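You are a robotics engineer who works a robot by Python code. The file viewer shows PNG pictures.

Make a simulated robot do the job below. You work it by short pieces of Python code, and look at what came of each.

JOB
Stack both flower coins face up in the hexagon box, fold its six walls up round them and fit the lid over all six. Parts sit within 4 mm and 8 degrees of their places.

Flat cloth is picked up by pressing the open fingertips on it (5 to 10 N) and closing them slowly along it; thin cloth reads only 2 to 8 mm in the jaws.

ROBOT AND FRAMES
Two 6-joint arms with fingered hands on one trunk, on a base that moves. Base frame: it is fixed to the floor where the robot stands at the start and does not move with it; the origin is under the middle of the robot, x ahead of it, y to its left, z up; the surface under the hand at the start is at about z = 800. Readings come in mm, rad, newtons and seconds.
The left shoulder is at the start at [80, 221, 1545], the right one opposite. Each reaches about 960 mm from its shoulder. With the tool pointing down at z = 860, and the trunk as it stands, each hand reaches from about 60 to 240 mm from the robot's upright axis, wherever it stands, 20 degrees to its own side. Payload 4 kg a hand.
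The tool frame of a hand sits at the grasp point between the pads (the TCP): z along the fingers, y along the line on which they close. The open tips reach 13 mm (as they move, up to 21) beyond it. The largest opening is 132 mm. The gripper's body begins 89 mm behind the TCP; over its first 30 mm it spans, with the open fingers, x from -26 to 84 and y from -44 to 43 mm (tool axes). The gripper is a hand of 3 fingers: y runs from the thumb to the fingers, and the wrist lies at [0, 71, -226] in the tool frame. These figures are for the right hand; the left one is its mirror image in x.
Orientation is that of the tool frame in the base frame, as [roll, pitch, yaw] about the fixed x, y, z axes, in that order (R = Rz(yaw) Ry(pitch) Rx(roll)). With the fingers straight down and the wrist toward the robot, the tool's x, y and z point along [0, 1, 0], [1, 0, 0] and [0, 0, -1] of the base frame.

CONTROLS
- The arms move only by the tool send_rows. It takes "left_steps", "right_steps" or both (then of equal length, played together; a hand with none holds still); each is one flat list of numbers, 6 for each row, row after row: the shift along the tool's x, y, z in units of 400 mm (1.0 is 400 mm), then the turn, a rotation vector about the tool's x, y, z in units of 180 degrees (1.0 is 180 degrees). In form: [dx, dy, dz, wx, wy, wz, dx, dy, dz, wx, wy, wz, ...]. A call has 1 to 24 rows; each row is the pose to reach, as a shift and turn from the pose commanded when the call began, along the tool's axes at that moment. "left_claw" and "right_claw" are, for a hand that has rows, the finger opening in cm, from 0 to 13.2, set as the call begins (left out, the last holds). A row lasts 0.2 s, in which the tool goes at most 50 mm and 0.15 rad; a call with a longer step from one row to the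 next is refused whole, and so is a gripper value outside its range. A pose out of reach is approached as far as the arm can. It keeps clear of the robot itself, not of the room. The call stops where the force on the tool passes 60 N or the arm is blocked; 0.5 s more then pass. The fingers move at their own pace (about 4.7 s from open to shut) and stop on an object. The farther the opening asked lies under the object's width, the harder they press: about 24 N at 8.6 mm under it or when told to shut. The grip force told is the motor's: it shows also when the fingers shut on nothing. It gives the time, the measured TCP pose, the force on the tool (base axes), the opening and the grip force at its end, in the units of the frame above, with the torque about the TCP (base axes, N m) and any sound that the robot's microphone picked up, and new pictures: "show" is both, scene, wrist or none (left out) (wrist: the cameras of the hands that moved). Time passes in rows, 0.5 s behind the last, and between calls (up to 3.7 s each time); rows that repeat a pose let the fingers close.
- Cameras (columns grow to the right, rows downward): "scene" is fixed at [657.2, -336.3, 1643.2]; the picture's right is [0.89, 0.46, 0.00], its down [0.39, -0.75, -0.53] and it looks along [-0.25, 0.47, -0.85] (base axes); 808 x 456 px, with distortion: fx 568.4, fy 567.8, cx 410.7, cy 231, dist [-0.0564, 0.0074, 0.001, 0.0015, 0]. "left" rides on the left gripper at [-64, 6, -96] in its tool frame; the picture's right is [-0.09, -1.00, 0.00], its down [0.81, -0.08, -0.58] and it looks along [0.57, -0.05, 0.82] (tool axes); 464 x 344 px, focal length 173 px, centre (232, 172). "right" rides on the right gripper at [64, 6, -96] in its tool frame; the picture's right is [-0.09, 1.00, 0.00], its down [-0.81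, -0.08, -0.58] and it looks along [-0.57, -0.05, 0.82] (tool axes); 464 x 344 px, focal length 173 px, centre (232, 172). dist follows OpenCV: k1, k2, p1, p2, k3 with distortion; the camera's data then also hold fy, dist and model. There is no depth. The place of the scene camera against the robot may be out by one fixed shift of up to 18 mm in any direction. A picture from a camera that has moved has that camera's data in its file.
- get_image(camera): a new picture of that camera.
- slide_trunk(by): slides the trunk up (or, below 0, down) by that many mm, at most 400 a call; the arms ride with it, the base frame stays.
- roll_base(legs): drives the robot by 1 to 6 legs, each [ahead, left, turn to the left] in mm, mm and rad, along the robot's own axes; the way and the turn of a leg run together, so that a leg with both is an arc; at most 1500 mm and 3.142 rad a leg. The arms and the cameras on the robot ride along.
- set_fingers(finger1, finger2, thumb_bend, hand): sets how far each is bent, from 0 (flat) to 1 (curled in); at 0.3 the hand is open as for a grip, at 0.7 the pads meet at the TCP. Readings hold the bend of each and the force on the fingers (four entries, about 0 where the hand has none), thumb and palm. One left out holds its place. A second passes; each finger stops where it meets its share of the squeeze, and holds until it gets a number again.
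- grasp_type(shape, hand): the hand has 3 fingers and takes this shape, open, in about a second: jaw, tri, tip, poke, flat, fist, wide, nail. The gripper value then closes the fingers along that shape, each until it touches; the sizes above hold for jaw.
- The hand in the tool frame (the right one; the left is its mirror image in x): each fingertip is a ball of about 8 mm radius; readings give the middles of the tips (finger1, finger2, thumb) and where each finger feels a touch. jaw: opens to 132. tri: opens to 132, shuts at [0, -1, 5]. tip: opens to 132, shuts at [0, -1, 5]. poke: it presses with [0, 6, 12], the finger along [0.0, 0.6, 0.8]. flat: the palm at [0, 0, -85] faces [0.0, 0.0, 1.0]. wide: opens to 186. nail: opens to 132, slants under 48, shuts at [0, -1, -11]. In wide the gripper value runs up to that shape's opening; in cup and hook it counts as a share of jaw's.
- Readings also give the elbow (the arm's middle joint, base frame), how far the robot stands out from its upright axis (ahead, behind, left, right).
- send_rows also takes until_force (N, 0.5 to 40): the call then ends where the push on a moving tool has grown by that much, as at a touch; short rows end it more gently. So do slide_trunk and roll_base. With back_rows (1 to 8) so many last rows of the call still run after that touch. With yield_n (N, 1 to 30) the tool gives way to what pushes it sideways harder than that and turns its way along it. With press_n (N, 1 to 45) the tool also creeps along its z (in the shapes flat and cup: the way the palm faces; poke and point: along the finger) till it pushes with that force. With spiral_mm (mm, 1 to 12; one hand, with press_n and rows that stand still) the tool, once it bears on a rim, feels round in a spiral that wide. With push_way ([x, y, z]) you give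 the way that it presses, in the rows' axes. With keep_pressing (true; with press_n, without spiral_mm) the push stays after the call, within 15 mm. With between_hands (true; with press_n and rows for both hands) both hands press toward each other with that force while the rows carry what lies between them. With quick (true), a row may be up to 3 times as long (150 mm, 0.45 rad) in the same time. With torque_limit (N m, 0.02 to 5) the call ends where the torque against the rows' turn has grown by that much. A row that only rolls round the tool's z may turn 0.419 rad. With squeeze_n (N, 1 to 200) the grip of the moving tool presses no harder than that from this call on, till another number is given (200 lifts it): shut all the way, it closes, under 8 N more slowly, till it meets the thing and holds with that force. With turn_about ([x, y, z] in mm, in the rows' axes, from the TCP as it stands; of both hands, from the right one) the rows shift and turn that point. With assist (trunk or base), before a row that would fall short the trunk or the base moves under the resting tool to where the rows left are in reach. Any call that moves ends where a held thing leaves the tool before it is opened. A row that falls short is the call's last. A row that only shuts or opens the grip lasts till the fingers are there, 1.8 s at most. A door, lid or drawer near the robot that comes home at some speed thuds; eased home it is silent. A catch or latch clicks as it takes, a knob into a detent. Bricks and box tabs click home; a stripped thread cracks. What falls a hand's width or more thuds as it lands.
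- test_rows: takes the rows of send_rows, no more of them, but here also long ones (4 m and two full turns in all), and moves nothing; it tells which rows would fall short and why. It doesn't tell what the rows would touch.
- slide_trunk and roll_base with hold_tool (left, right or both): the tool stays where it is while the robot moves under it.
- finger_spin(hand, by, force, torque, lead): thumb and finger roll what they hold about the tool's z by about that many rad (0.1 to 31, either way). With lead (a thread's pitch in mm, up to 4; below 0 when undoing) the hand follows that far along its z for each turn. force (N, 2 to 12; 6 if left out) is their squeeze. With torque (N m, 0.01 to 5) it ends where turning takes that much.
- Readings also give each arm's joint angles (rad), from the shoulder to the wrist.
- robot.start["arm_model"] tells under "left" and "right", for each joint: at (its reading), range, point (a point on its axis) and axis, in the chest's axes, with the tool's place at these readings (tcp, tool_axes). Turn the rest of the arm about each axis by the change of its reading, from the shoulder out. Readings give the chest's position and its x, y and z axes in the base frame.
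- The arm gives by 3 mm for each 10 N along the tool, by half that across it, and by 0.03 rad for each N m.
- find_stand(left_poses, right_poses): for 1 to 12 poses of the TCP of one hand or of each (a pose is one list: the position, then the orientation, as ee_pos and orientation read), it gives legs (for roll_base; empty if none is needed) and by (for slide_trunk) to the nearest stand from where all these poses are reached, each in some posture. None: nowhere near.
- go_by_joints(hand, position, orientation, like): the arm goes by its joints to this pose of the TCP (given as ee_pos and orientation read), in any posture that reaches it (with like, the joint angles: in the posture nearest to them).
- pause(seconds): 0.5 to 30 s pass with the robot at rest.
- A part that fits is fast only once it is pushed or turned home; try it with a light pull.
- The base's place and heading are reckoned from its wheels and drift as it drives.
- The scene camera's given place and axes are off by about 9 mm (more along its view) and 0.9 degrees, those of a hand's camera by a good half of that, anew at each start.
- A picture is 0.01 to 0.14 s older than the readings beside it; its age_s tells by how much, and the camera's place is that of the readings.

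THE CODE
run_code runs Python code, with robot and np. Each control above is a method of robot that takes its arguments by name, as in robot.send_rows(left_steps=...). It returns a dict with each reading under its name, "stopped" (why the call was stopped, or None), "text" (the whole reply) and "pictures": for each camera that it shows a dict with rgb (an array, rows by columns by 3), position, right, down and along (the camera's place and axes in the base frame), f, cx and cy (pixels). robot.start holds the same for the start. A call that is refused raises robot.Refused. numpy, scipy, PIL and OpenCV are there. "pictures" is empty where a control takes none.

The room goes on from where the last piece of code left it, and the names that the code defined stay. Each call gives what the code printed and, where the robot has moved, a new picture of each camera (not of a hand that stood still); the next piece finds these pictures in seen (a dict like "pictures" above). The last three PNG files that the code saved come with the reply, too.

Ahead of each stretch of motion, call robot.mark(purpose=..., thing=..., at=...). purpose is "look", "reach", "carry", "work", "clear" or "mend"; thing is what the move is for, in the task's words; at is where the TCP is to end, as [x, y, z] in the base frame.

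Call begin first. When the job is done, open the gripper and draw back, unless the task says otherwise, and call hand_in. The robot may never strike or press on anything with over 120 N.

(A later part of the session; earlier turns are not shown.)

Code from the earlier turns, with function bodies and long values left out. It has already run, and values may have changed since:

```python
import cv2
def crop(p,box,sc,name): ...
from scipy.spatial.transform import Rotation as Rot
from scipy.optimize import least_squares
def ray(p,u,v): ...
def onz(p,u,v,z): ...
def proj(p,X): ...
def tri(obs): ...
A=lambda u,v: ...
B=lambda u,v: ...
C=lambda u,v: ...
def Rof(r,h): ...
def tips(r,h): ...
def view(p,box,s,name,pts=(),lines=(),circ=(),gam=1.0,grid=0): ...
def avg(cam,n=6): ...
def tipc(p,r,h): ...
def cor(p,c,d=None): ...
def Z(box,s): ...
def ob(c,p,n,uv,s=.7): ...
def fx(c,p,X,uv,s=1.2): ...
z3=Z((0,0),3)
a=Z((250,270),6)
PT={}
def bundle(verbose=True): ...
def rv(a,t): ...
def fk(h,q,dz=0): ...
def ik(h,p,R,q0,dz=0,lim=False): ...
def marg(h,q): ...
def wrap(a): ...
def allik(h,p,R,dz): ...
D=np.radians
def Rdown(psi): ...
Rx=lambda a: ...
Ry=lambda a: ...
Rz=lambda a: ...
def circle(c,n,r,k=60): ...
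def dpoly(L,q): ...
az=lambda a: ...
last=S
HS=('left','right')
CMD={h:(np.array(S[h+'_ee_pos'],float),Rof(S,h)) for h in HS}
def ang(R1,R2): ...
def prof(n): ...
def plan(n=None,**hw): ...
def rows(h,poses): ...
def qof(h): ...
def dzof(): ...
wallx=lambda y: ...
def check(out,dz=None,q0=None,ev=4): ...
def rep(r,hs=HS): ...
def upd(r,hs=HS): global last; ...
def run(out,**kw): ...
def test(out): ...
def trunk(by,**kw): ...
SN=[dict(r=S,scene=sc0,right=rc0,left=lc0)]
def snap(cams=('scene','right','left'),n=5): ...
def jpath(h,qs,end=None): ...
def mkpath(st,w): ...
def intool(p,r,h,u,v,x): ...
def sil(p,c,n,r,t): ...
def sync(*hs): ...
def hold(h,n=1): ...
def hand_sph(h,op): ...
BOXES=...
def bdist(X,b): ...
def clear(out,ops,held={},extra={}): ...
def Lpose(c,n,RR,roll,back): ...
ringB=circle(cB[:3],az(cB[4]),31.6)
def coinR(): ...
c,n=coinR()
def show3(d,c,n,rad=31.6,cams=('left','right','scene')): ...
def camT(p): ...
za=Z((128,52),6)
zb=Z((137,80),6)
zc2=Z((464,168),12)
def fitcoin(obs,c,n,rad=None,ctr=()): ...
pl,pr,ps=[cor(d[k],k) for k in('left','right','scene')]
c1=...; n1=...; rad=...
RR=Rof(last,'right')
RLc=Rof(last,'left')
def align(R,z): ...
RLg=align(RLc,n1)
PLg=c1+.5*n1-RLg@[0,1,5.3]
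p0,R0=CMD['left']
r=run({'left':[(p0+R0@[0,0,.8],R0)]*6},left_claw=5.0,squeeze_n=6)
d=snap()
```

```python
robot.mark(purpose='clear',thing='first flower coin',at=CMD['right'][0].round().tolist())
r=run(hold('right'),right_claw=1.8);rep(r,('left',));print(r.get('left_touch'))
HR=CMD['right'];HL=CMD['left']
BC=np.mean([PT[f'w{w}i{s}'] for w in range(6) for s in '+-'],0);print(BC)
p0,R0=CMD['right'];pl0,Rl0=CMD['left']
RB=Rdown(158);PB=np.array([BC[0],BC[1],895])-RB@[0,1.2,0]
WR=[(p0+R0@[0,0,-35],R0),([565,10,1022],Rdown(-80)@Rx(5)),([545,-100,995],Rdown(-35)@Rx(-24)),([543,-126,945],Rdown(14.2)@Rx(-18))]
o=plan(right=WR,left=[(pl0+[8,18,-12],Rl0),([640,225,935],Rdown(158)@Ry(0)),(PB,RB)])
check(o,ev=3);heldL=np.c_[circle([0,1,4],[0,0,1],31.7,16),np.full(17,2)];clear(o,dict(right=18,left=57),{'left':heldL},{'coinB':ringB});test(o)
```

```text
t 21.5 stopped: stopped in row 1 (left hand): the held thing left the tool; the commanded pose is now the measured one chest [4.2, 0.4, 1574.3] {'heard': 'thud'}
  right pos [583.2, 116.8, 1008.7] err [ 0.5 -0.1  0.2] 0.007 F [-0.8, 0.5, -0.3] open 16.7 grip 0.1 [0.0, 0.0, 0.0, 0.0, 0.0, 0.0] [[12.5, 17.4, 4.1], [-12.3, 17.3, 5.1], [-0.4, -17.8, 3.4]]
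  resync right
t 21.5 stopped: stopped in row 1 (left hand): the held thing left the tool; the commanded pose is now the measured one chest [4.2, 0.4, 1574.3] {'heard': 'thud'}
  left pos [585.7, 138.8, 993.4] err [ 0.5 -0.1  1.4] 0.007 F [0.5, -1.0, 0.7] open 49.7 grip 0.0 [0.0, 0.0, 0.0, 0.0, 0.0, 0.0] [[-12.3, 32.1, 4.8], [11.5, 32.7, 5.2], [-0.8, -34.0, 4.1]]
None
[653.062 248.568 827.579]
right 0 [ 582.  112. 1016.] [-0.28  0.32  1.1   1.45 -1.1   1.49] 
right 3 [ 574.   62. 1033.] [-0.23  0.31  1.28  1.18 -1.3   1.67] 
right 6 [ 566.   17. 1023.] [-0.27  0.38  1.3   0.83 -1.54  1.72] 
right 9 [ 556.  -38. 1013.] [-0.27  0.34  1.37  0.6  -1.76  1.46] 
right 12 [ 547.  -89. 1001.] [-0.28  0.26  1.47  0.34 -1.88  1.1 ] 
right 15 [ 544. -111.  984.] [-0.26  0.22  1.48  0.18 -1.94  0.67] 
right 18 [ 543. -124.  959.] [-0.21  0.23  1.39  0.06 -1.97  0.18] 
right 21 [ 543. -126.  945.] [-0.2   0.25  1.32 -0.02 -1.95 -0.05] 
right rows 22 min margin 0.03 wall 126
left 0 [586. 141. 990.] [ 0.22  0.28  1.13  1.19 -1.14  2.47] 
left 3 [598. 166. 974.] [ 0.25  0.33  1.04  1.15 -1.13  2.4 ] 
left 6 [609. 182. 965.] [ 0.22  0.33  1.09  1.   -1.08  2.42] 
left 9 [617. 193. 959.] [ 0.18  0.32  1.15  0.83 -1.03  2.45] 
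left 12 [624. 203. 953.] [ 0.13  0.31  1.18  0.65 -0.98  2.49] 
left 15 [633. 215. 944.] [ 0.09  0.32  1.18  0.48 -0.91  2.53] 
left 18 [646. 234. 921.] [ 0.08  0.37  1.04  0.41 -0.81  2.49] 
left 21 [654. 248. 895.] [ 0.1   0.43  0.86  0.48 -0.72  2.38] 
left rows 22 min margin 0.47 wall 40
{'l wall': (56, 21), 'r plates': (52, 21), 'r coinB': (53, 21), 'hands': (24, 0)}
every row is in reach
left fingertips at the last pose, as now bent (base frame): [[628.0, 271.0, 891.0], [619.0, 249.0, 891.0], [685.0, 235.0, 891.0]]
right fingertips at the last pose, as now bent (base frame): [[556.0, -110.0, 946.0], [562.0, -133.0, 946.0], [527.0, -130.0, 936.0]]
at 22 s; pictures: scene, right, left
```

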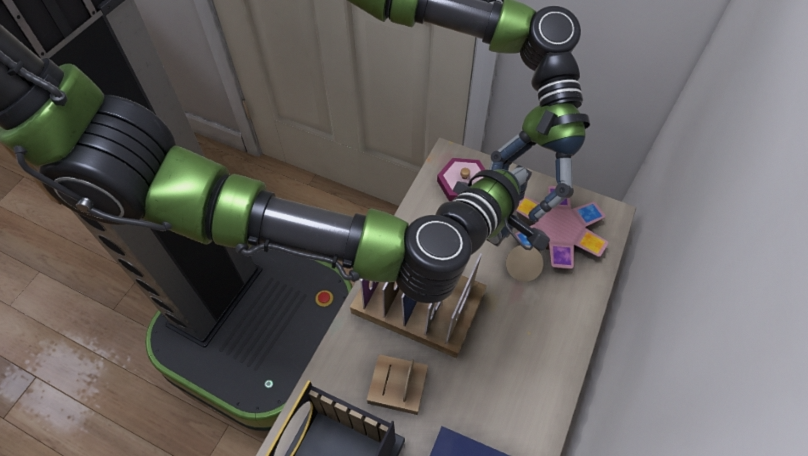

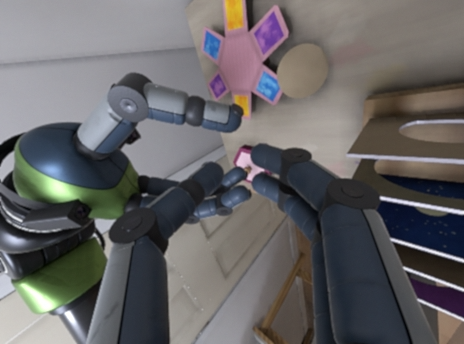

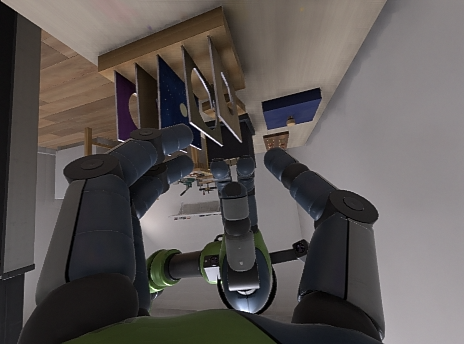

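```python
d=snap();sync();ps=cor(d['scene'],'scene');pr=cor(d['right'],'right')
cA=onz(ps,524,264,802);print(cA,onz(pr,302,71,802))
Wp=np.array([PT[k] for k in PT if k[0]=='w'])
view(ps,(480,180,620,300),9,'a.png',pts=proj(ps,Wp),lines=[sil(ps,cA,[0,0,1],31.7,3)],grid=10)
view(pr,(190,0,350,130),8,'b.png',pts=proj(pr,Wp),lines=[sil(pr,cA,[0,0,1],31.7,3)],grid=10)
for q in [(40,1116),(600,125)]:print('front',onz(ps,*a(*q),800.5))
print(PT['tabNL'])
for q in [(160,0),(368,635)]:print('front',onz(cor(SN[2]['right'],'right'),*z3(*q),800.5))
for q in [(455,560),(570,675)]:print('front',onz(cor(SN[2]['left'],'left'),*z3(*q),800.5))
```

```text
snap 8
[623.606 160.164 802.   ] [625.917 159.208 802.   ]
front [ 391.406 -317.492  800.5  ]
front [377.783 -21.954 800.5  ]
[365.194 357.87  800.953]
front [380.981 -51.096 800.5  ]
front [ 388.131 -274.144  800.5  ]
front [370.581 193.494 800.5  ]
front [374.519  46.023 800.5  ]
at 22 s; pictures: a.png, b.png
```

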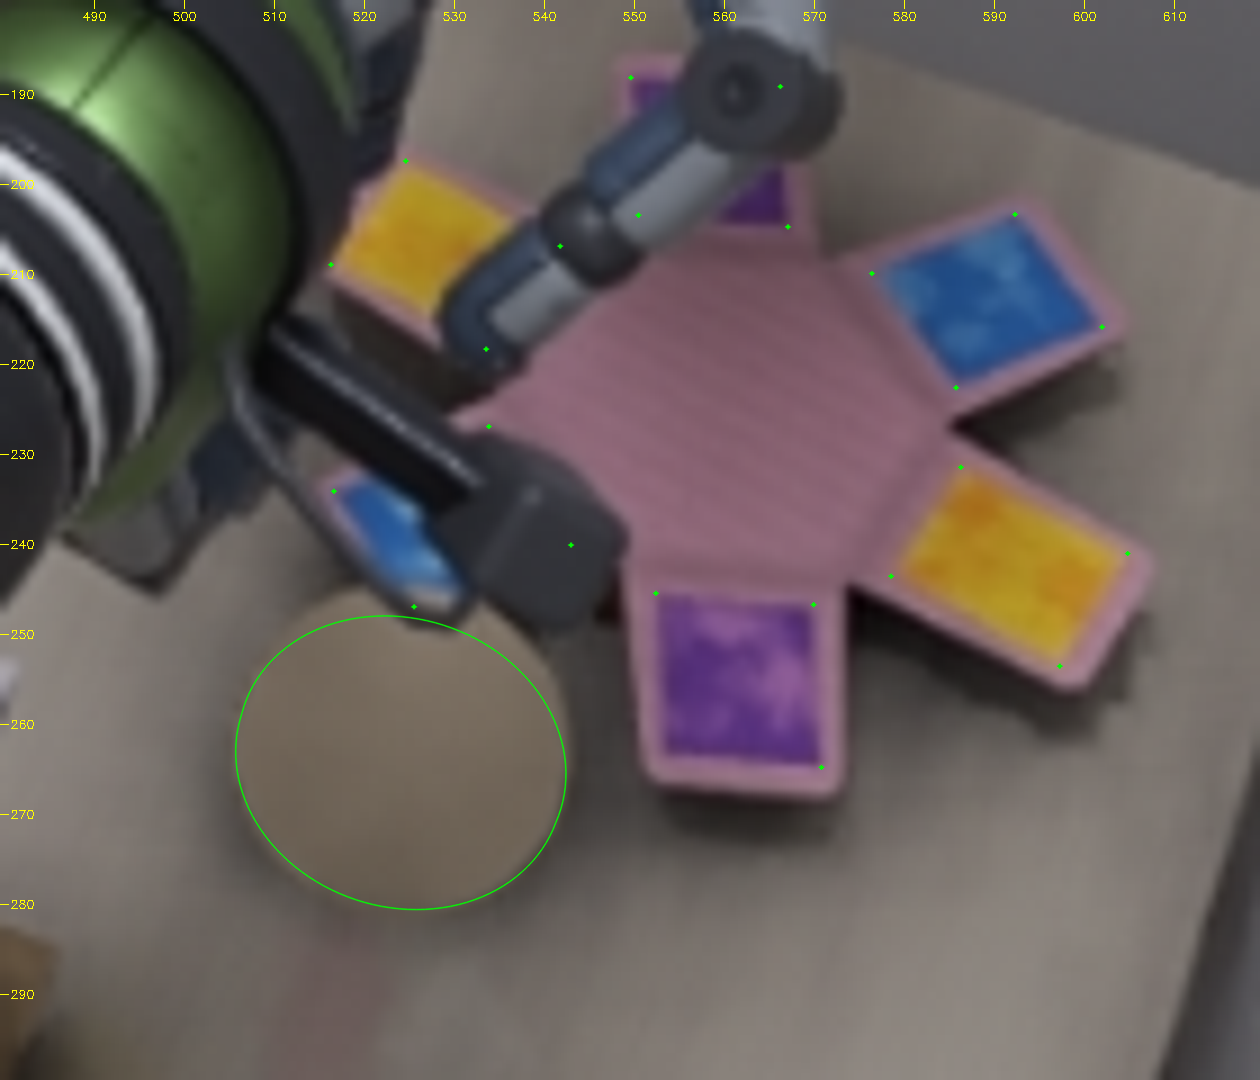

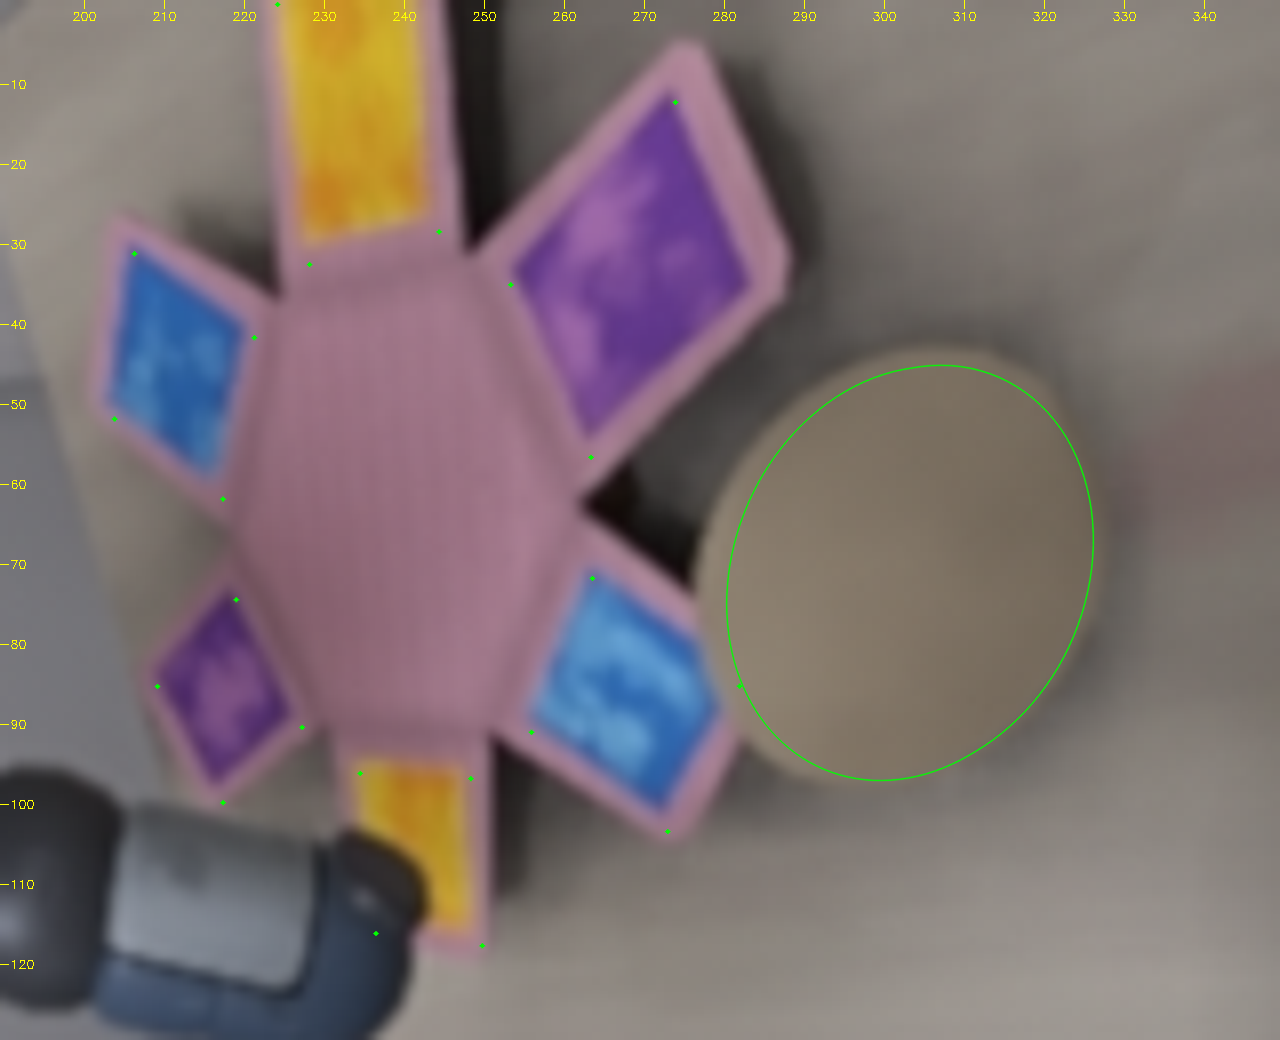

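```python
za=Z((480,180),9);zb=Z((190,0),8)
n0=np.array([0,.5,-.86])
cA,nA,_=fitcoin([(ps,[za(*q) for q in[(231,760),(262,645),(330,594),(530,640),(571,750),(535,865),(410,913),(275,860)]],1),(pr,[zb(*q) for q in[(940,344),(1050,385),(1106,530),(1050,700),(870,789),(745,738),(695,600),(735,465),(820,380)]],1)],cA+[0,-5,15],n0/np.linalg.norm(n0),rad=31.7)
print(cA,nA,'tilt',np.degrees(np.arccos(-nA[2])),'up-slope azimuth',np.degrees(np.arctan2(nA[1],nA[0])))
ring=circle(cA,nA,31.7,12);print(ring)
view(ps,(480,180,620,300),9,'a.png',lines=[sil(ps,cA,nA,31.7,3)],grid=10)
view(pr,(190,0,350,130),8,'b.png',lines=[sil(pr,cA,nA,31.7,3)],grid=10)
```

```text
[-1.  -1.2 -0.6  0.6  0.9 -0.2  0.3 -0.7 -0.4 -0.   0.5 -0.3  0.8  0.5 -0.3 -0.9 -0.8  0.1 -0.1  0.2 -0.1  0.   0. ]
[624.916 152.226 820.546] [-0.003  0.546 -0.838] tilt 33.07541137202711 up-slope azimuth 90.28078971041347
[[656.615 152.381 820.546]
 [652.433 139.079 811.896]
 [640.878 129.3   805.564]
 [625.046 125.663 803.246]
 [609.179 129.144 805.564]
 [597.528 138.81  811.896]
 [593.216 152.071 820.546]
 [597.398 165.373 829.196]
 [608.953 175.152 835.528]
 [624.785 178.789 837.846]
 [640.653 175.308 835.528]
 [652.303 165.642 829.196]
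 [656.615 152.381 820.546]]
at 22 s; pictures: a.png, b.png
```

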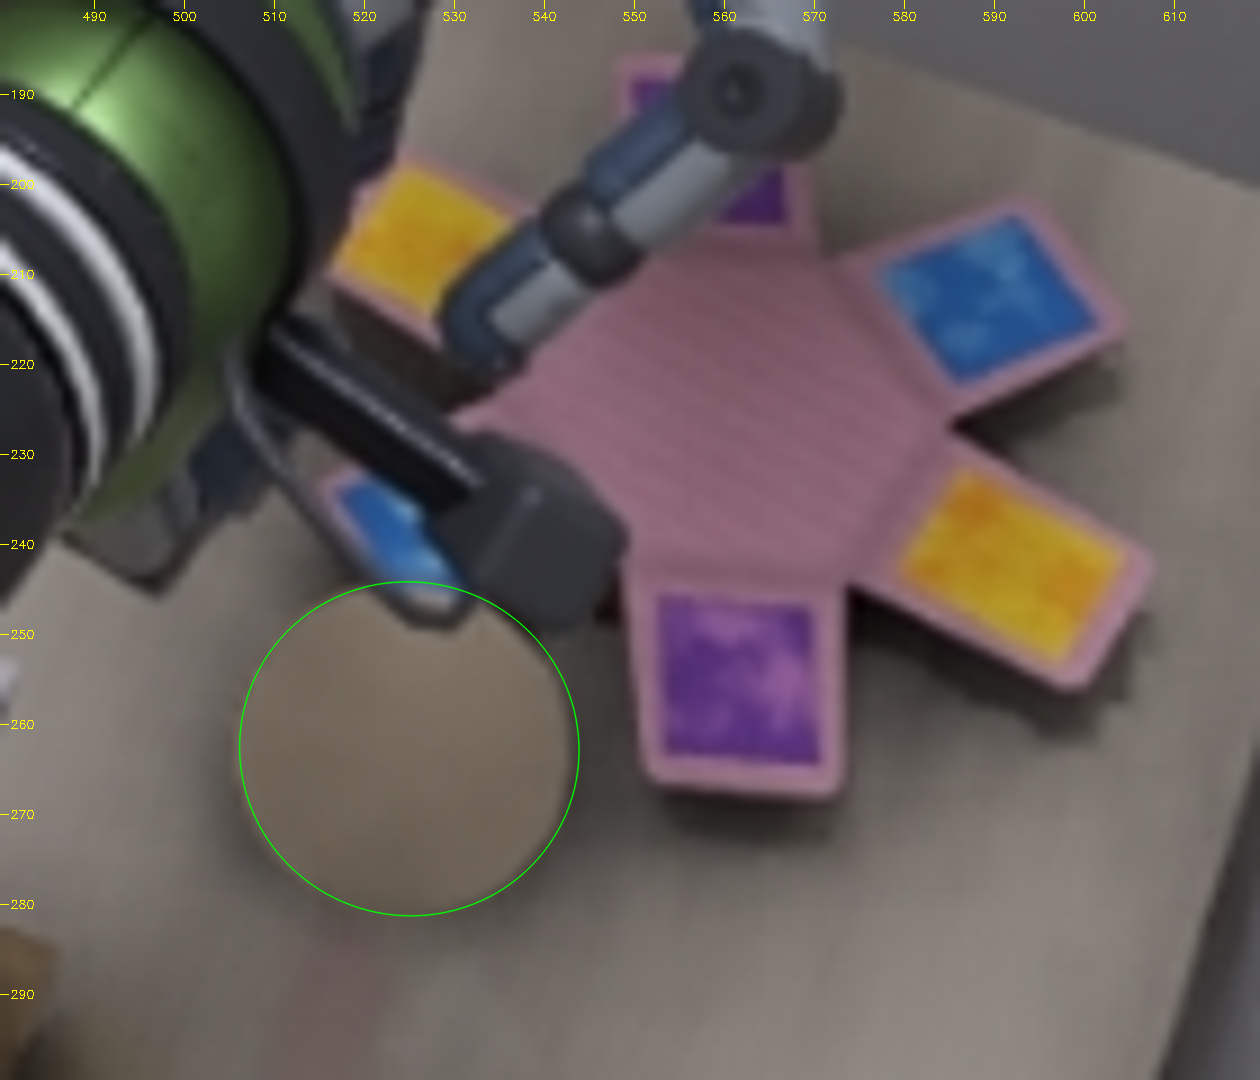

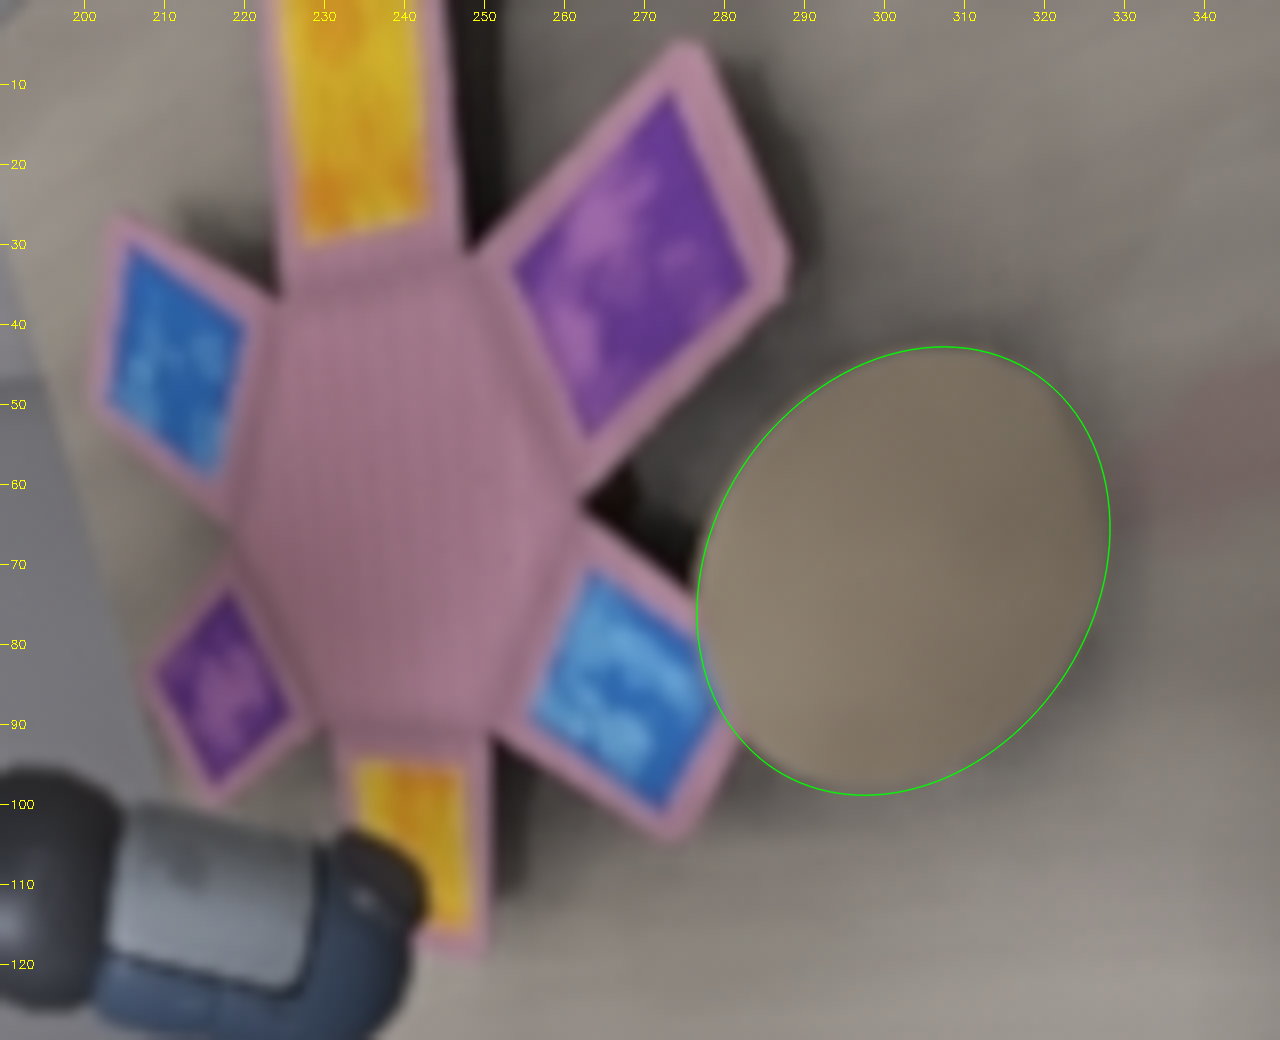

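```python
PHI=-8.3;FZ=827.2
def chain(op,sg):
    o_=[0,17,57,85,132];return np.array([[sg*(op/2+8.6),4.7],[sg*np.interp(op,o_,[26,33.6,50,59,68.5]),np.interp(op,o_,[-9.5,-11.3,-16,-19,-19])],[sg*np.interp(op,o_,[41,44,52,55,56]),np.interp(op,o_,[-43,-46,-51,-53,-52])],[sg*28,-95]])
def fing(op,x,sg):
    ch=chain(op,sg);rr=[8,9,11,12];L=[]
    for i in range(3):
        for t in np.linspace(0,1,6)[:-1]:L.append((x,*(ch[i]*(1-t)+ch[i+1]*t),rr[i]*(1-t)+rr[i+1]*t))
    f=ch[0]-ch[1];f/=np.linalg.norm(f);dd=sg*np.array([f[1],-f[0]]);L.append((x,*(ch[0]+6*f+6*dd),2.5))
    return np.array(L)
def boxd(X):
    Y=X-[BC[0],BC[1],0];ds=[X[:,2]-800.5,np.hypot(np.maximum(0,np.hypot(Y[:,0],Y[:,1])-38),np.maximum(0,X[:,2]-FZ))]
    for w in range(6):
        u=Y@az(PHI+60*w);v=Y@az(PHI+60*w+90);ds.append(bdist(np.c_[u,v,X[:,2]],([0,-20.5,FZ-3.5],[84,20.5,FZ])))
    return np.min(ds,0)
def coind(X,c,n):
    Y=X-c;h=Y@n;rr=np.linalg.norm(Y-np.outer(h,n),axis=1);return np.hypot(np.maximum(0,rr-31.7),np.maximum(0,abs(h)-1.5))
cA=np.array([624.5,152.2,819.5])
up=np.array([0,0,1.])-nA*nA[2];up/=np.linalg.norm(up);side=np.cross(nA,up);print(up,side)
def pinchpose(gam,beta,mu,depth=5,gap=2):
    e=up*np.cos(D(gam))+side*np.sin(D(gam));z=-(up*np.cos(D(beta))+side*np.sin(D(beta)));y=-nA
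    R=np.stack([np.cross(y,z),y,z],1)@Rx(mu);op=(19+2*gap)/np.cos(D(mu))-17.2
    ball=cA+e*(31.7-depth)+nA*(9.5+gap);return ball-R@[0,-(op/2+8.6),4.7],R,op
for mu in(20,30,35,40,45,50):
  for sgn in(1,-1):
    best=[]
    for gam in sgn*np.arange(20,95,5):
      for beta in gam+np.arange(-25,26,5):
        p,R,op=pinchpose(gam,beta,mu);s=fing(op,0,-1);X=p+s[:,:3]@R.T
        fr=max(np.linalg.norm(np.cross(p+R@[x,op/2+8.6,4.7]-cA,nA)) for x in(12,-12))
        if fr<26:best.append(((boxd(X)-s[:,3]).min().round(1),gam,beta,round(fr),round(op),R[:,2].round(2),R[:,1].round(2)))
    best.sort(key=lambda t:-t[0]);print(mu,*best[0]) if best else None
```

```text
[-0.004  0.838  0.546] [ 1.     0.005 -0.   ]
20 -0.7 65 80 26 7 [-0.93  0.05 -0.38] [-0.33 -0.56  0.76]
20 4.0 -60 -60 22 7 [ 0.81 -0.2  -0.54] [ 0.3  -0.65  0.69]
30 0.6 65 90 26 9 [-0.87  0.27 -0.42] [-0.5  -0.48  0.73]
30 6.3 -65 -60 20 9 [ 0.75 -0.09 -0.66] [ 0.44 -0.68  0.59]
35 0.7 70 90 23 11 [-0.82  0.31 -0.48] [-0.57 -0.45  0.69]
35 6.3 -65 -70 18 11 [ 0.77  0.08 -0.63] [ 0.54 -0.61  0.58]
40 1.7 70 95 24 13 [-0.77  0.4  -0.5 ] [-0.64 -0.37  0.67]
40 6.3 -65 -80 20 13 [ 0.75  0.24 -0.61] [ 0.64 -0.51  0.58]
45 2.2 75 95 21 15 [-0.71  0.43 -0.56] [-0.7  -0.34  0.63]
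45 6.3 -65 -85 21 15 [ 0.7   0.34 -0.63] [ 0.71 -0.43  0.56]
50 2.6 80 95 19 19 [-0.64  0.46 -0.61] [-0.76 -0.3   0.58]
50 6.3 -65 -90 24 19 [ 0.64  0.42 -0.64] [ 0.77 -0.35  0.54]
at 22 s; pictures: none, as the robot has not moved
```

```python
BOXES['lid']=([405,220,800],[512,325,852])
PP,RP,op=pinchpose(-65,-62,30,5,4);print(PP,RP,op)
ein=-(up*np.cos(D(-62))+side*np.sin(D(-62)))
for bk in(0,10,20,30):
    s=fing(op,0,-1);X=PP-ein*bk+s[:,:3]@RP.T;print(bk,(boxd(X)-s[:,3]).min(),(coind(X,cA,nA)-s[:,3]).min())
PRE=PP-ein*25+[0,0,25];print(PRE)
for dz in(-90,-150):
    print(dz,allik('left',PP,RP,dz)[0])
    for psi,t in((-158.3,45),(-158.3,52),(-150,45),(141.7,45),(130,50)):
        R=Rdown(psi)@Rx(t);p=np.r_[BC[:2],FZ]-az(psi)*31.7-R[:,2]*58;print(' lay',psi,t,(p+R@[0,71,-226]).round(),allik('left',p,R,dz)[0])
    print(' B',allik('left',[544,-126,871],Rdown(14.2)@Rx(-3),dz)[:1],allik('left',[544,-126,871],Rdown(-165.8)@Rx(-3),dz)[:1])
qe=allik('left',PRE+[0,0,120],RP,dzof())[0];print(qe,qof('left'))
p0,R0=CMD['right']
WR=[(p0+R0@[0,0,-60],R0),([520,-120,1090],Rdown(-100)@Rx(20)),([370,-370,1140],Rdown(-110)@Rx(10))]
o=plan(right=WR,left=jpath('left',[qe],(PRE+[0,0,120],RP)))
check(o,ev=3);clear(o,dict(right=18,left=50))
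```

```text
[603.557 158.805 826.673] [[ 0.466  0.445  0.765]
 [ 0.742 -0.667 -0.064]
 [ 0.482  0.598 -0.641]] 13.97691453623979
0 4.938623114239022 4.000000000000011
10 7.291551195731852 4.996167963739845
20 8.676625935356977 11.197136281640145
30 10.636946540659846 19.71339355969404
[581.435 168.532 858.078]
-90 [-0.243  0.05   1.427 -0.477 -1.287 -0.239]
 lay -158.3 45 [449. 167. 978.] [-0.143  0.019  1.356 -1.734 -0.527 -1.332]
 lay -158.3 52 [434. 161. 946.] [-0.166  0.013  1.265 -2.067 -0.63  -1.002]
 lay -150 45 [463. 139. 978.] [-0.21   0.072  1.295 -1.668 -0.735 -1.362]
 lay 141.7 45 [481. 385. 978.] [ 0.386  0.194  1.14   1.606 -1.049  1.347]
 lay 130 50 [504. 426. 955.] [ 0.449  0.361  0.827  1.665 -1.34   1.177]
 B [array([-0.569,  0.803,  0.515,  0.464, -1.771,  0.803])] [array([-0.726,  0.465,  1.107, -0.557, -1.227, -2.069])]
-150 [-0.243  0.031  1.625 -0.46  -1.446 -0.322]
 lay -158.3 45 [449. 167. 978.] [-0.143 -0.016  1.574 -1.419 -0.527 -1.695]
 lay -158.3 52 [434. 161. 946.] [-0.166 -0.04   1.507 -1.804 -0.561 -1.319]
 lay -150 45 [463. 139. 978.] [-0.21   0.034  1.518 -1.462 -0.736 -1.639]
 lay 141.7 45 [481. 385. 978.] [ 0.386  0.148  1.379  1.495 -1.053  1.571]
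 lay 130 50 [504. 426. 955.] [ 0.449  0.277  1.14   1.61  -1.325  1.412]
 B [array([-0.569,  0.72 ,  0.848,  0.502, -1.993,  0.925])] [array([-0.726,  0.461,  1.288, -0.532, -1.379, -2.163])]
[-0.232 -0.028  1.611 -0.464 -1.376 -0.299] [ 0.218  0.264  1.162  1.176 -1.136  2.494]
right 0 [ 583.  115. 1012.] [-0.29  0.33  1.08  1.46 -1.09  1.47] 
right 3 [ 578.   87. 1049.] [-0.23  0.27  1.28  1.4  -1.17  1.61] 
right 6 [ 568.   39. 1067.] [-0.16  0.21  1.45  1.28 -1.27  1.74] 
right 9 [ 553.  -17. 1076.] [-0.07  0.17  1.58  1.18 -1.41  1.83] 
right 12 [ 535.  -77. 1083.] [ 0.03  0.13  1.7   1.1  -1.55  1.87] 
right 15 [ 515. -132. 1092.] [ 0.12  0.1   1.8   1.05 -1.69  1.89] 
right 18 [ 492. -183. 1102.] [ 0.24  0.07  1.89  1.05 -1.8   1.89] 
right 21 [ 465. -234. 1112.] [ 0.37  0.04  1.96  1.05 -1.91  1.88] 
right 24 [ 434. -283. 1122.] [ 0.51  0.02  2.03  1.06 -2.02  1.86] 
right 27 [ 401. -331. 1132.] [ 0.66  0.02  2.08  1.07 -2.14  1.83] 
right 30 [ 372. -367. 1139.] [ 0.77  0.02  2.11  1.08 -2.23  1.8 ] 
right 31 [ 370. -370. 1140.] [ 0.78  0.02  2.11  1.08 -2.23  1.8 ] 
right rows 32 min margin -0.23 wall 125
left 0 [585. 139. 991.] [ 0.22  0.27  1.15  1.17 -1.14  2.47] 
left 3 [574. 153. 958.] [ 0.18  0.25  1.18  1.04 -1.16  2.25] 
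left 6 [569. 176. 930.] [ 0.13  0.22  1.23  0.87 -1.18  1.96] 
left 9 [573. 200. 917.] [ 0.09  0.19  1.28  0.7  -1.21  1.67] 
left 12 [583. 218. 918.] [ 0.04  0.15  1.33  0.53 -1.23  1.38] 
left 15 [595. 226. 928.] [-0.01  0.12  1.38  0.36 -1.26  1.1 ] 
left 18 [605. 222. 943.] [-0.05  0.09  1.43  0.19 -1.28  0.81] 
left 21 [609. 210. 957.] [-0.1   0.06  1.48  0.02 -1.31  0.52] 
left 24 [607. 194. 969.] [-0.15  0.03  1.52 -0.15 -1.33  0.23] 
left 27 [596. 178. 975.] [-0.19 -0.    1.57 -0.32 -1.36 -0.06] 
left 30 [583. 169. 978.] [-0.23 -0.03  1.61 -0.45 -1.38 -0.28] 
left 31 [581. 169. 978.] [-0.23 -0.03  1.61 -0.46 -1.38 -0.3 ] 
left rows 32 min margin 0.53 wall 113
{'r plates': (58, 0), 'hands': (16, 0)}
at 22 s; pictures: none, as the robot has not moved
```

```python
def planN(n,**hw):
    ps={h:mkpath(CMD[h],w) for h,w in hw.items()};out={h:[f(s) for s in prof(n)] for h,(L,f) in ps.items()}
    for h in out:print(h,'max step',max(np.linalg.norm(b[0]-a[0]) for a,b in zip([CMD[h]]+out[h][:-1],out[h])).round(),max(ang(a[1],b[1]) for a,b in zip([CMD[h]]+out[h][:-1],out[h])).round(3))
    return out
WR=[(p0+R0@[0,0,-60],R0),([530,-120,1090],Rdown(-105)@Rx(18)),([470,-400,1135],Rdown(-130))]
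o=planN(24,right=WR,left=[([585,200,985],Rdown(65)@Rx(-20)),(PRE+[0,0,120],RP)])
check(o,ev=4);clear(o,dict(right=18,left=50));t=robot.test_rows(**{h+'_steps':rows(h,o[h]) for h in o})['text'];print(t)
```

```text
right max step 28.0 0.051
left max step 9.0 0.183
right 0 [ 583.  114. 1013.] [-0.29  0.33  1.08  1.46 -1.09  1.47] 
right 4 [ 571.   52. 1064.] [-0.18  0.22  1.42  1.3  -1.23  1.73] 
right 8 [ 546.  -51. 1081.] [-0.03  0.14  1.68  1.09 -1.44  1.91] 
right 12 [ 522. -157. 1096.] [ 0.14  0.1   1.85  0.96 -1.65  1.98] 
right 16 [ 500. -259. 1113.] [ 0.34  0.1   1.94  0.87 -1.78  2.03] 
right 20 [ 478. -361. 1129.] [ 0.53  0.15  1.96  0.79 -1.9   2.03] 
right 23 [ 470. -400. 1135.] [ 0.6   0.18  1.94  0.75 -1.93  2.02] 
right rows 24 min margin 0.08 wall 126
left 0 [586. 140. 993.] [ 0.22  0.28  1.14  1.17 -1.15  2.47] 
left 4 [586. 170. 991.] [ 0.18  0.42  1.05  0.98 -1.45  2.09] 
left 8 [585. 194. 987.] [ 0.06  0.43  1.15  0.65 -1.69  1.64] 
left 12 [585. 200. 984.] [-0.08  0.31  1.34  0.27 -1.79  1.13] 
left 16 [584. 195. 982.] [-0.19  0.18  1.47 -0.1  -1.77  0.52] 
left 20 [582. 178. 979.] [-0.23  0.02  1.59 -0.39 -1.52 -0.08] 
left 23 [581. 169. 978.] [-0.23 -0.03  1.61 -0.46 -1.38 -0.3 ] 
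left rows 24 min margin 0.20 wall 89
{'r plates': (59, 0), 'hands': (17, 0)}
left hand would fall short: row 19, 20, 21, 22, 23, 24 (row 19: joint 6 at its end (1 is at the shoulder); short by 2.0 mm and 2.374 rad; another posture of the arm reaches the last pose; with assist the robot looks for a place from which the rows are in reach)
left fingertips at the last pose, as now bent (base frame): [[594.0, 137.0, 988.0], [605.0, 154.0, 1000.0], [569.0, 190.0, 955.0]]
right fingertips at the last pose, as now bent (base frame): [[467.0, -421.0, 1130.0], [449.0, -405.0, 1130.0], [480.0, -386.0, 1131.0]]
at 22 s; pictures: scene
```

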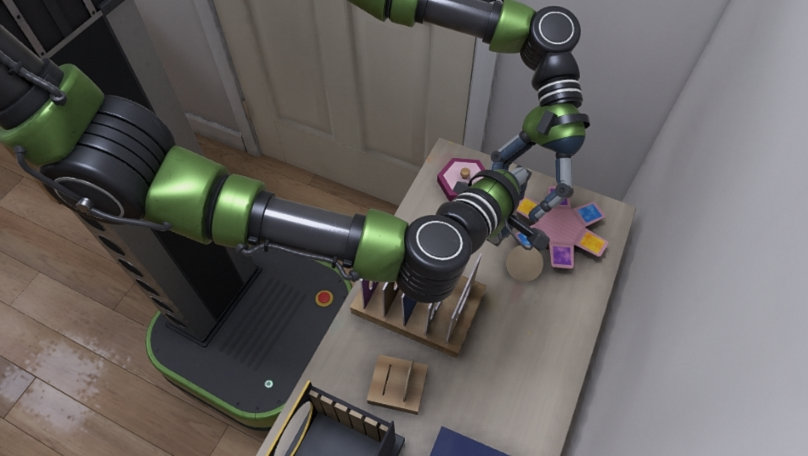

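```python
def chunks(out):
    n=len(next(iter(out.values())));st={h:CMD[h] for h in out};i=0;res=[]
    while i<n:
        j=i
        while j<n and j-i<24 and all(ang(st[h][1],out[h][j][1])<2.9 for h in out):j+=1
        res.append({h:out[h][i:j] for h in out});st={h:out[h][j-1] for h in out};i=j
    return res
def run(out,**kw):
    for c in chunks(out):
        r=robot.send_rows(**{h+'_steps':rows(h,c[h]) for h in c},**kw)
        for h in c:CMD[h]=c[h][-1]
        upd(r,tuple(c))
        if r['stopped']:break
    return r
def test(out):c=chunks(out)[0];print(robot.test_rows(**{h+'_steps':rows(h,c[h]) for h in c})['text'])
o=plan(right=WR,left=[([585,200,985],Rdown(65)@Rx(-20)),(PRE+[0,0,120],RP)]);clear(o,dict(right=18,left=50));test(o)
robot.mark(purpose='mend',thing='first flower coin',at=PRE.round().tolist())
r=run(o,left_claw=1.4)
if not r['stopped']:r=trunk(-120)
d=snap(('scene','left'));sync();show3(d,cA,nA,31.7,('left','scene'))
```

```text
{'r plates': (58, 0), 'hands': (17, 0)}
every row is in reach
left fingertips at the last pose, as now bent (base frame): [[616.0, 192.0, 995.0], [608.0, 214.0, 998.0], [559.0, 188.0, 958.0]]
right fingertips at the last pose, as now bent (base frame): [[502.0, -275.0, 1105.0], [481.0, -264.0, 1105.0], [507.0, -239.0, 1112.0]]
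t 27.3 stopped: None chest [3.3, -0.6, 1575.1] {}
  right pos [498.7, -255.3, 1113.6] err [-1.5  0.3  1.1] 0.004 F [0.0, 0.4, 1.0] open 16.8 grip 0.1 [0.1, 0.1, 0.1, 0.0, 0.0, 0.0] [[12.5, 17.4, 4.1], [-12.3, 17.3, 5.1], [-0.4, -17.8, 3.4]]
  left pos [582.9, 194.5, 980.8] err [-1.  -0.5 -0.9] 0.005 F [-0.2, -0.4, -0.5] open 14.0 grip 0.1 [0.0, 0.0, 0.0, 0.0, 0.0, 0.1] [[-12.1, 14.8, 4.4], [12.2, 14.9, 4.6], [0.1, -15.7, 4.3]]
t 29.5 stopped: None chest [3.0, -1.0, 1575.1] {}
  right pos [468.8, -400.0, 1134.7] err [-1.2  0.  -0.3] 0.005 F [0.4, -0.7, 0.2] open 16.8 grip 0.1 [0.1, 0.1, 0.1, 0.0, 0.1, 0.0] [[12.5, 17.4, 4.1], [-12.3, 17.3, 5.1], [-0.4, -17.8, 3.4]]
  left pos [580.5, 168.0, 977.2] err [-0.9 -0.5 -0.9] 0.005 F [0.1, 0.3, 0.3] open 14.0 grip 0.1 [0.1, 0.0, 0.1, 0.0, 0.1, 0.0] [[-12.1, 14.8, 4.4], [12.2, 14.9, 4.6], [0.1, -15.7, 4.3]]
t 31.6 stopped: None chest [2.1, -2.0, 1453.6] {}
  left pos [580.1, 167.7, 857.2] err [-1.3 -0.8 -0.9] 0.006 F [-1.2, 0.2, 1.0] open 14.0 grip 0.0 [0.0, 0.0, 0.0, 0.0, 0.0, 0.1] [[-12.1, 14.8, 4.4], [12.2, 14.9, 4.6], [0.1, -15.7, 4.3]]
  right pos [469.0, -400.7, 1015.9] err [-1.  -0.7  0.9] 0.005 F [0.7, -1.1, -0.5] open 16.8 grip 0.1 [0.1, 0.0, 0.1, 0.0, 0.0, 0.1] [[12.5, 17.4, 4.1], [-12.3, 17.3, 5.1], [-0.4, -17.8, 3.4]]
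snap 9
Traceback (most recent call last):
  File "code28", line 21, in <module>
    d=snap(('scene','left'));sync();show3(d,cA,nA,31.7,('left','scene'))
                                    ~~~~~^^^^^^^^^^^^^^^^^^^^^^^^^^^^^^^
  File "code18", line 12, in show3
    view(p,(u-w,v-w*3//4,u+w,v+w*3//4),600/w,nm+'.png',circ=tipc(p,last,'right')+tipc(p,last,'left'),lines=[sil(p,c,n,rad,3)],gam=.7,grid=10);print(cam,(u-w,v-w*3//4),600/w)
    ~~~~^^^^^^^^^^^^^^^^^^^^^^^^^^^^^^^^^^^^^^^^^^^^^^^^^^^^^^^^^^^^^^^^^^^^^^^^^^^^^^^^^^^^^^^^^^^^^^^^^^^^^^^^^^^^^^^^^^^^^^^^^^^^^^^^^^^^^
  File "code3", line 10, in view
    for q,r in circ: cv2.circle(im,T(q),int(r*s*16),(255,0,0),1,cv2.LINE_AA,4)
                     ~~~~~~~~~~^^^^^^^^^^^^^^^^^^^^^^^^^^^^^^^^^^^^^^^^^^^^^^^
cv2.error: OpenCV(4.12.0) /io/opencv/modules/imgproc/src/drawing.cpp:1912: error: (-215:Assertion failed) radius >= 0 && thickness <= MAX_THICKNESS && 0 <= shift && shift <= XY_SHIFT in function 'circle'
at 32 s; pictures: scene, right, left
```

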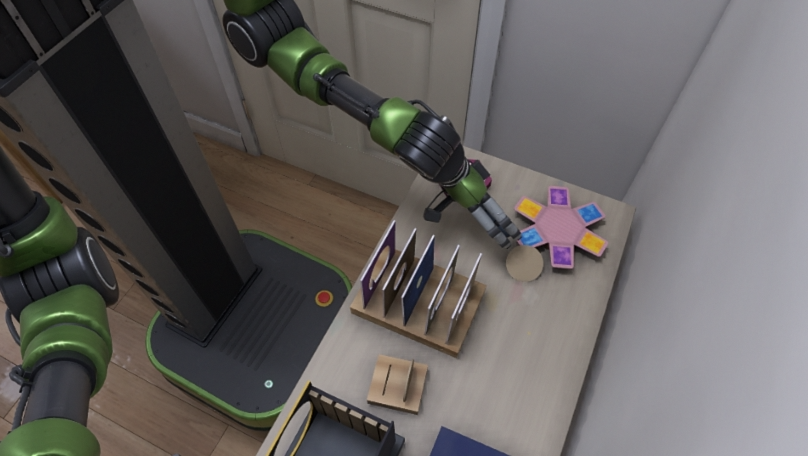

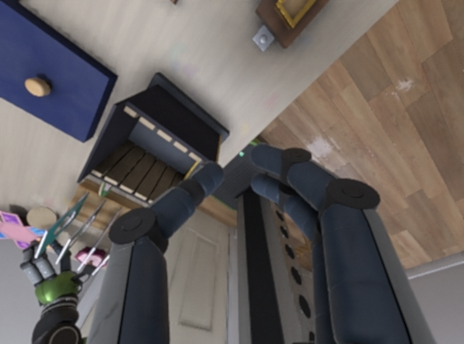

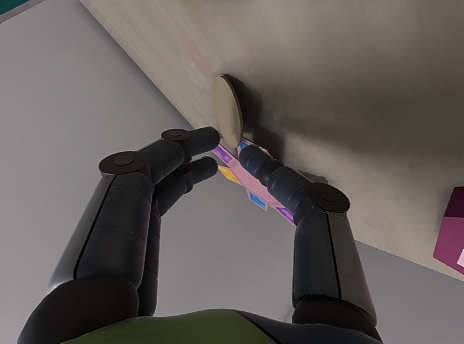

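```python
def show3(d,c,n,rad=31.7,cams=('left','scene'),gam=.6):
    for cam,nm in zip(cams,'abc'):
        p=cor(d[cam],cam);u,v=[int(x) for x in proj(p,c)[0]];w=50 if cam=='scene' else 100
        view(p,(u-w,v-w*3//4,u+w,v+w*3//4),600/w,nm+'.png',circ=tipc(p,last,'left'),pts=proj(p,Wp),lines=[sil(p,c,n,rad,3)],gam=gam,grid=10);print(cam,(u-w,v-w*3//4),600/w)
show3(d,cA,nA)
```

```text
left (121, 40) 6.0
scene (474, 225) 12.0
at 32 s; pictures: a.png, b.png
```

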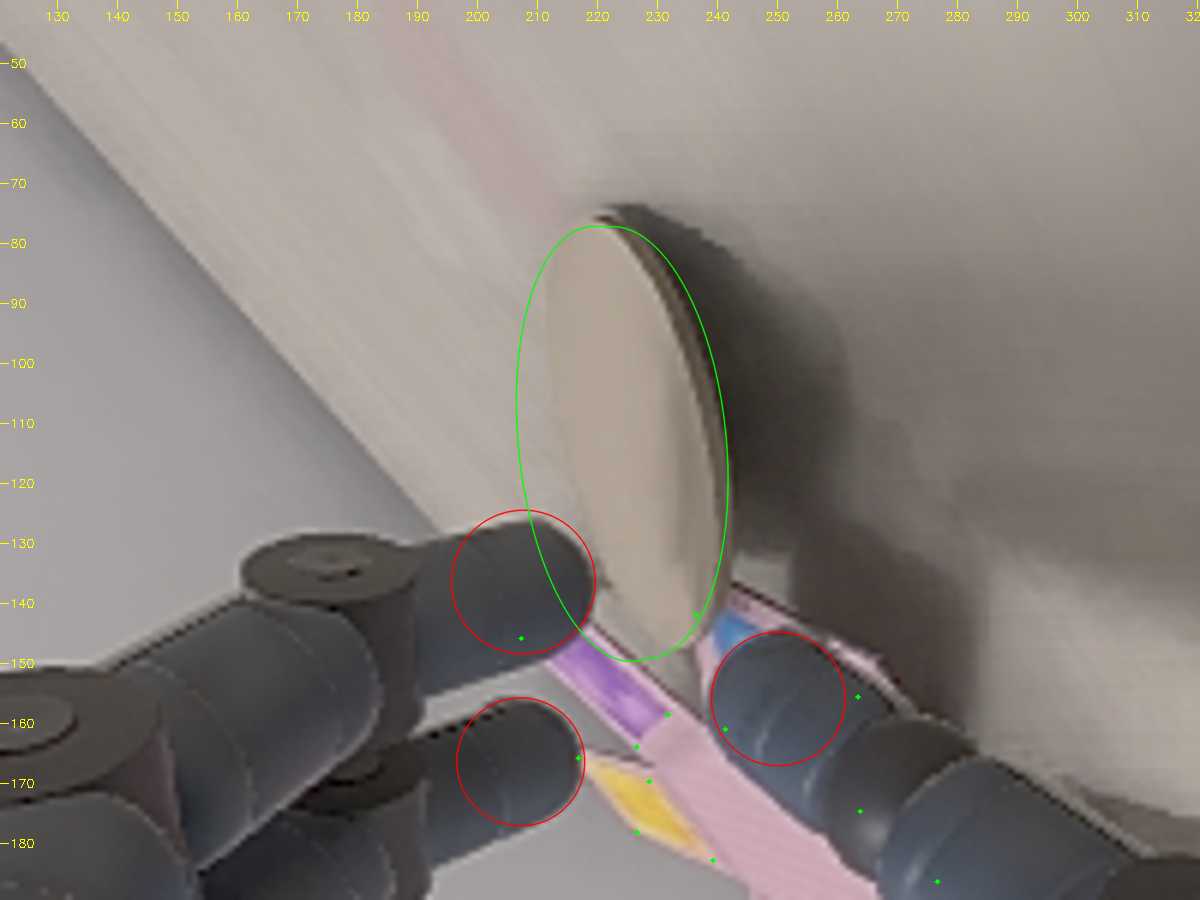

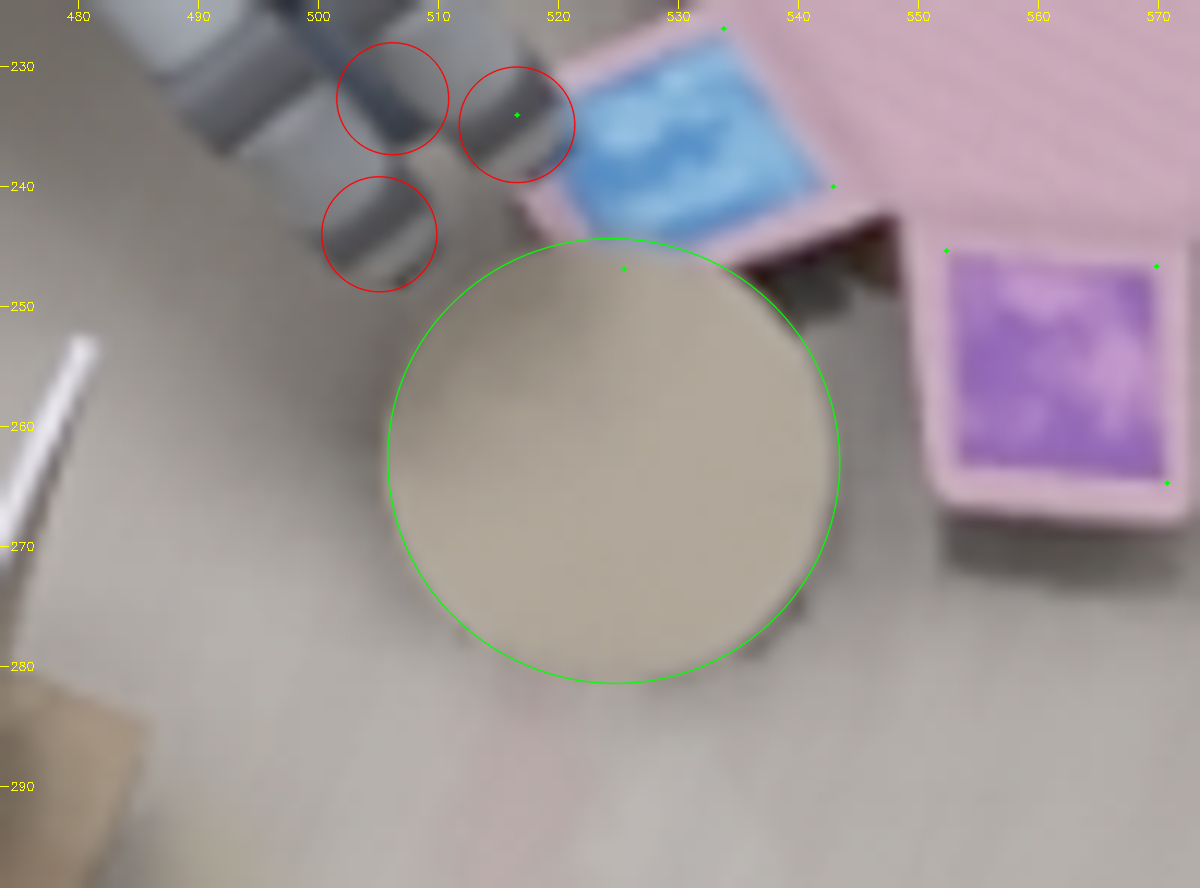

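```python
pl=cor(d['left'],'left');ps=cor(d['scene'],'scene');z1=Z((121,40),6);z2=Z((474,225),12)
cA,nA,_=fitcoin([(pl,[z1(*q) for q in[(600,206),(548,290),(553,400),(575,500),(620,615),(678,650),(720,600),(733,520),(718,390),(672,260)]],1.5),(ps,[z2(*q) for q in[(382,460),(560,244),(730,268),(790,325),(830,450),(790,600),(620,683),(480,640),(430,330)]],1),(pr,[zb(*q) for q in[(940,344),(1050,385),(1106,530),(1050,700),(870,789),(745,738),(695,600),(735,465),(820,380)]],.5)],cA,nA,rad=31.7)
print(cA,nA,'tilt',np.degrees(np.arccos(-nA[2])),'az',np.degrees(np.arctan2(nA[1],nA[0])),'low',circle(cA+1.5*nA,nA,31.7)[:,2].min())
up=np.array([0,0,1.])-nA*nA[2];up/=np.linalg.norm(up);side=np.cross(nA,up)
for mu in(20,25,30):
  for gam in(-45,-50,-55,-60):
    p,R,op=pinchpose(gam,gam,mu,6,(15.2*np.cos(D(mu))-9.5));s=fing(op,0,-1);X=p+s[:,:3]@R.T
    print(mu,gam,(boxd(X)-s[:,3]).min().round(1),p.round(1),round(op,1),round(np.degrees(ang(R,CMD['left'][1])),1))
```

```text
[-2.4 -0.8  0.3  0.9 -0.4 -1.5  0.3 -0.1  0.1 -0.4  0.  -0.5 -1.1 -0.9 -0.  -0.2  0.5  0.7  0.1 -0.9 -0.3  0.7  0.4  0.4 -0.2 -0.8 -1.2 -1.2 -0.   0.  -0.2
  0.2  0.3  0. ]
[623.78  153.055 815.515] [-0.139  0.479 -0.867] tilt 29.925013973245733 az 106.2315855742755 low 798.4013480718979
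20 -45 0.9 [602.8 162.  825.7] 13.2 10.0
20 -50 -0.6 [601.8 160.3 824.9] 13.2 9.2
20 -55 -2.2 [600.9 158.5 824. ] 13.2 10.9
20 -60 -3.9 [600.3 156.6 823.1] 13.2 14.3
25 -45 3.2 [604.  161.3 825.5] 13.2 8.4
25 -50 1.7 [603.1 159.7 824.8] 13.2 7.6
25 -55 0.1 [602.3 157.9 824. ] 13.2 9.8
25 -60 -1.6 [601.6 156.2 823.1] 13.2 13.6
30 -45 4.1 [605.3 160.6 825.4] 13.2 9.5
30 -50 3.5 [604.3 159.  824.7] 13.2 9.1
30 -55 2.4 [603.6 157.4 823.9] 13.2 11.1
30 -60 0.7 [603.  155.8 823.1] 13.2 14.7
at 32 s; pictures: none, as the robot has not moved
```

```python
cA=cA+[0,0,.7]
PP,RP,op=pinchpose(-48,-50,32,6,3.4);ein=-(up*np.cos(D(-58))+side*np.sin(D(-58)))
o=plan(n=10,left=[(PP-ein*17+[0,0,1],RP),(PP,RP)])
for p,R in o['left']:
    s=np.vstack([fing(op,0,-1),fing(op,12,1),fing(op,-12,1)]);X=p+s[:,:3]@R.T;print(p.round(1),(boxd(X)-s[:,3]).min().round(1),(coind(X,cA,nA)-s[:,3]).min().round(1))
clear(o,dict(right=18,left=14));test(o)
```

```text
[580.1 167.7 856.2] 16.8 17.8
[580.2 167.6 853.3] 15.4 16.7
[580.8 167.2 848.8] 13.7 14.8
[582.1 166.4 843.7] 12.3 13.1
[584.  165.4 839. ] 11.9 9.9
[586.5 164.2 834.7] 11.8 6.5
[589.7 162.8 830.7] 7.7 4.0
[597.1 161.2 827.8] 5.2 3.3
[603.2 159.9 826.2] 5.0 3.4
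[605.3 159.5 825.6] 4.6 3.4
{'l plates': (7, 9), 'l rack': (35, 9), 'l lid': (10, 2)}
every row is in reach
left fingertips at the last pose, as now bent (base frame): [[614.0, 141.0, 826.0], [624.0, 161.0, 835.0], [600.0, 169.0, 814.0]]
at 32 s; pictures: scene
```

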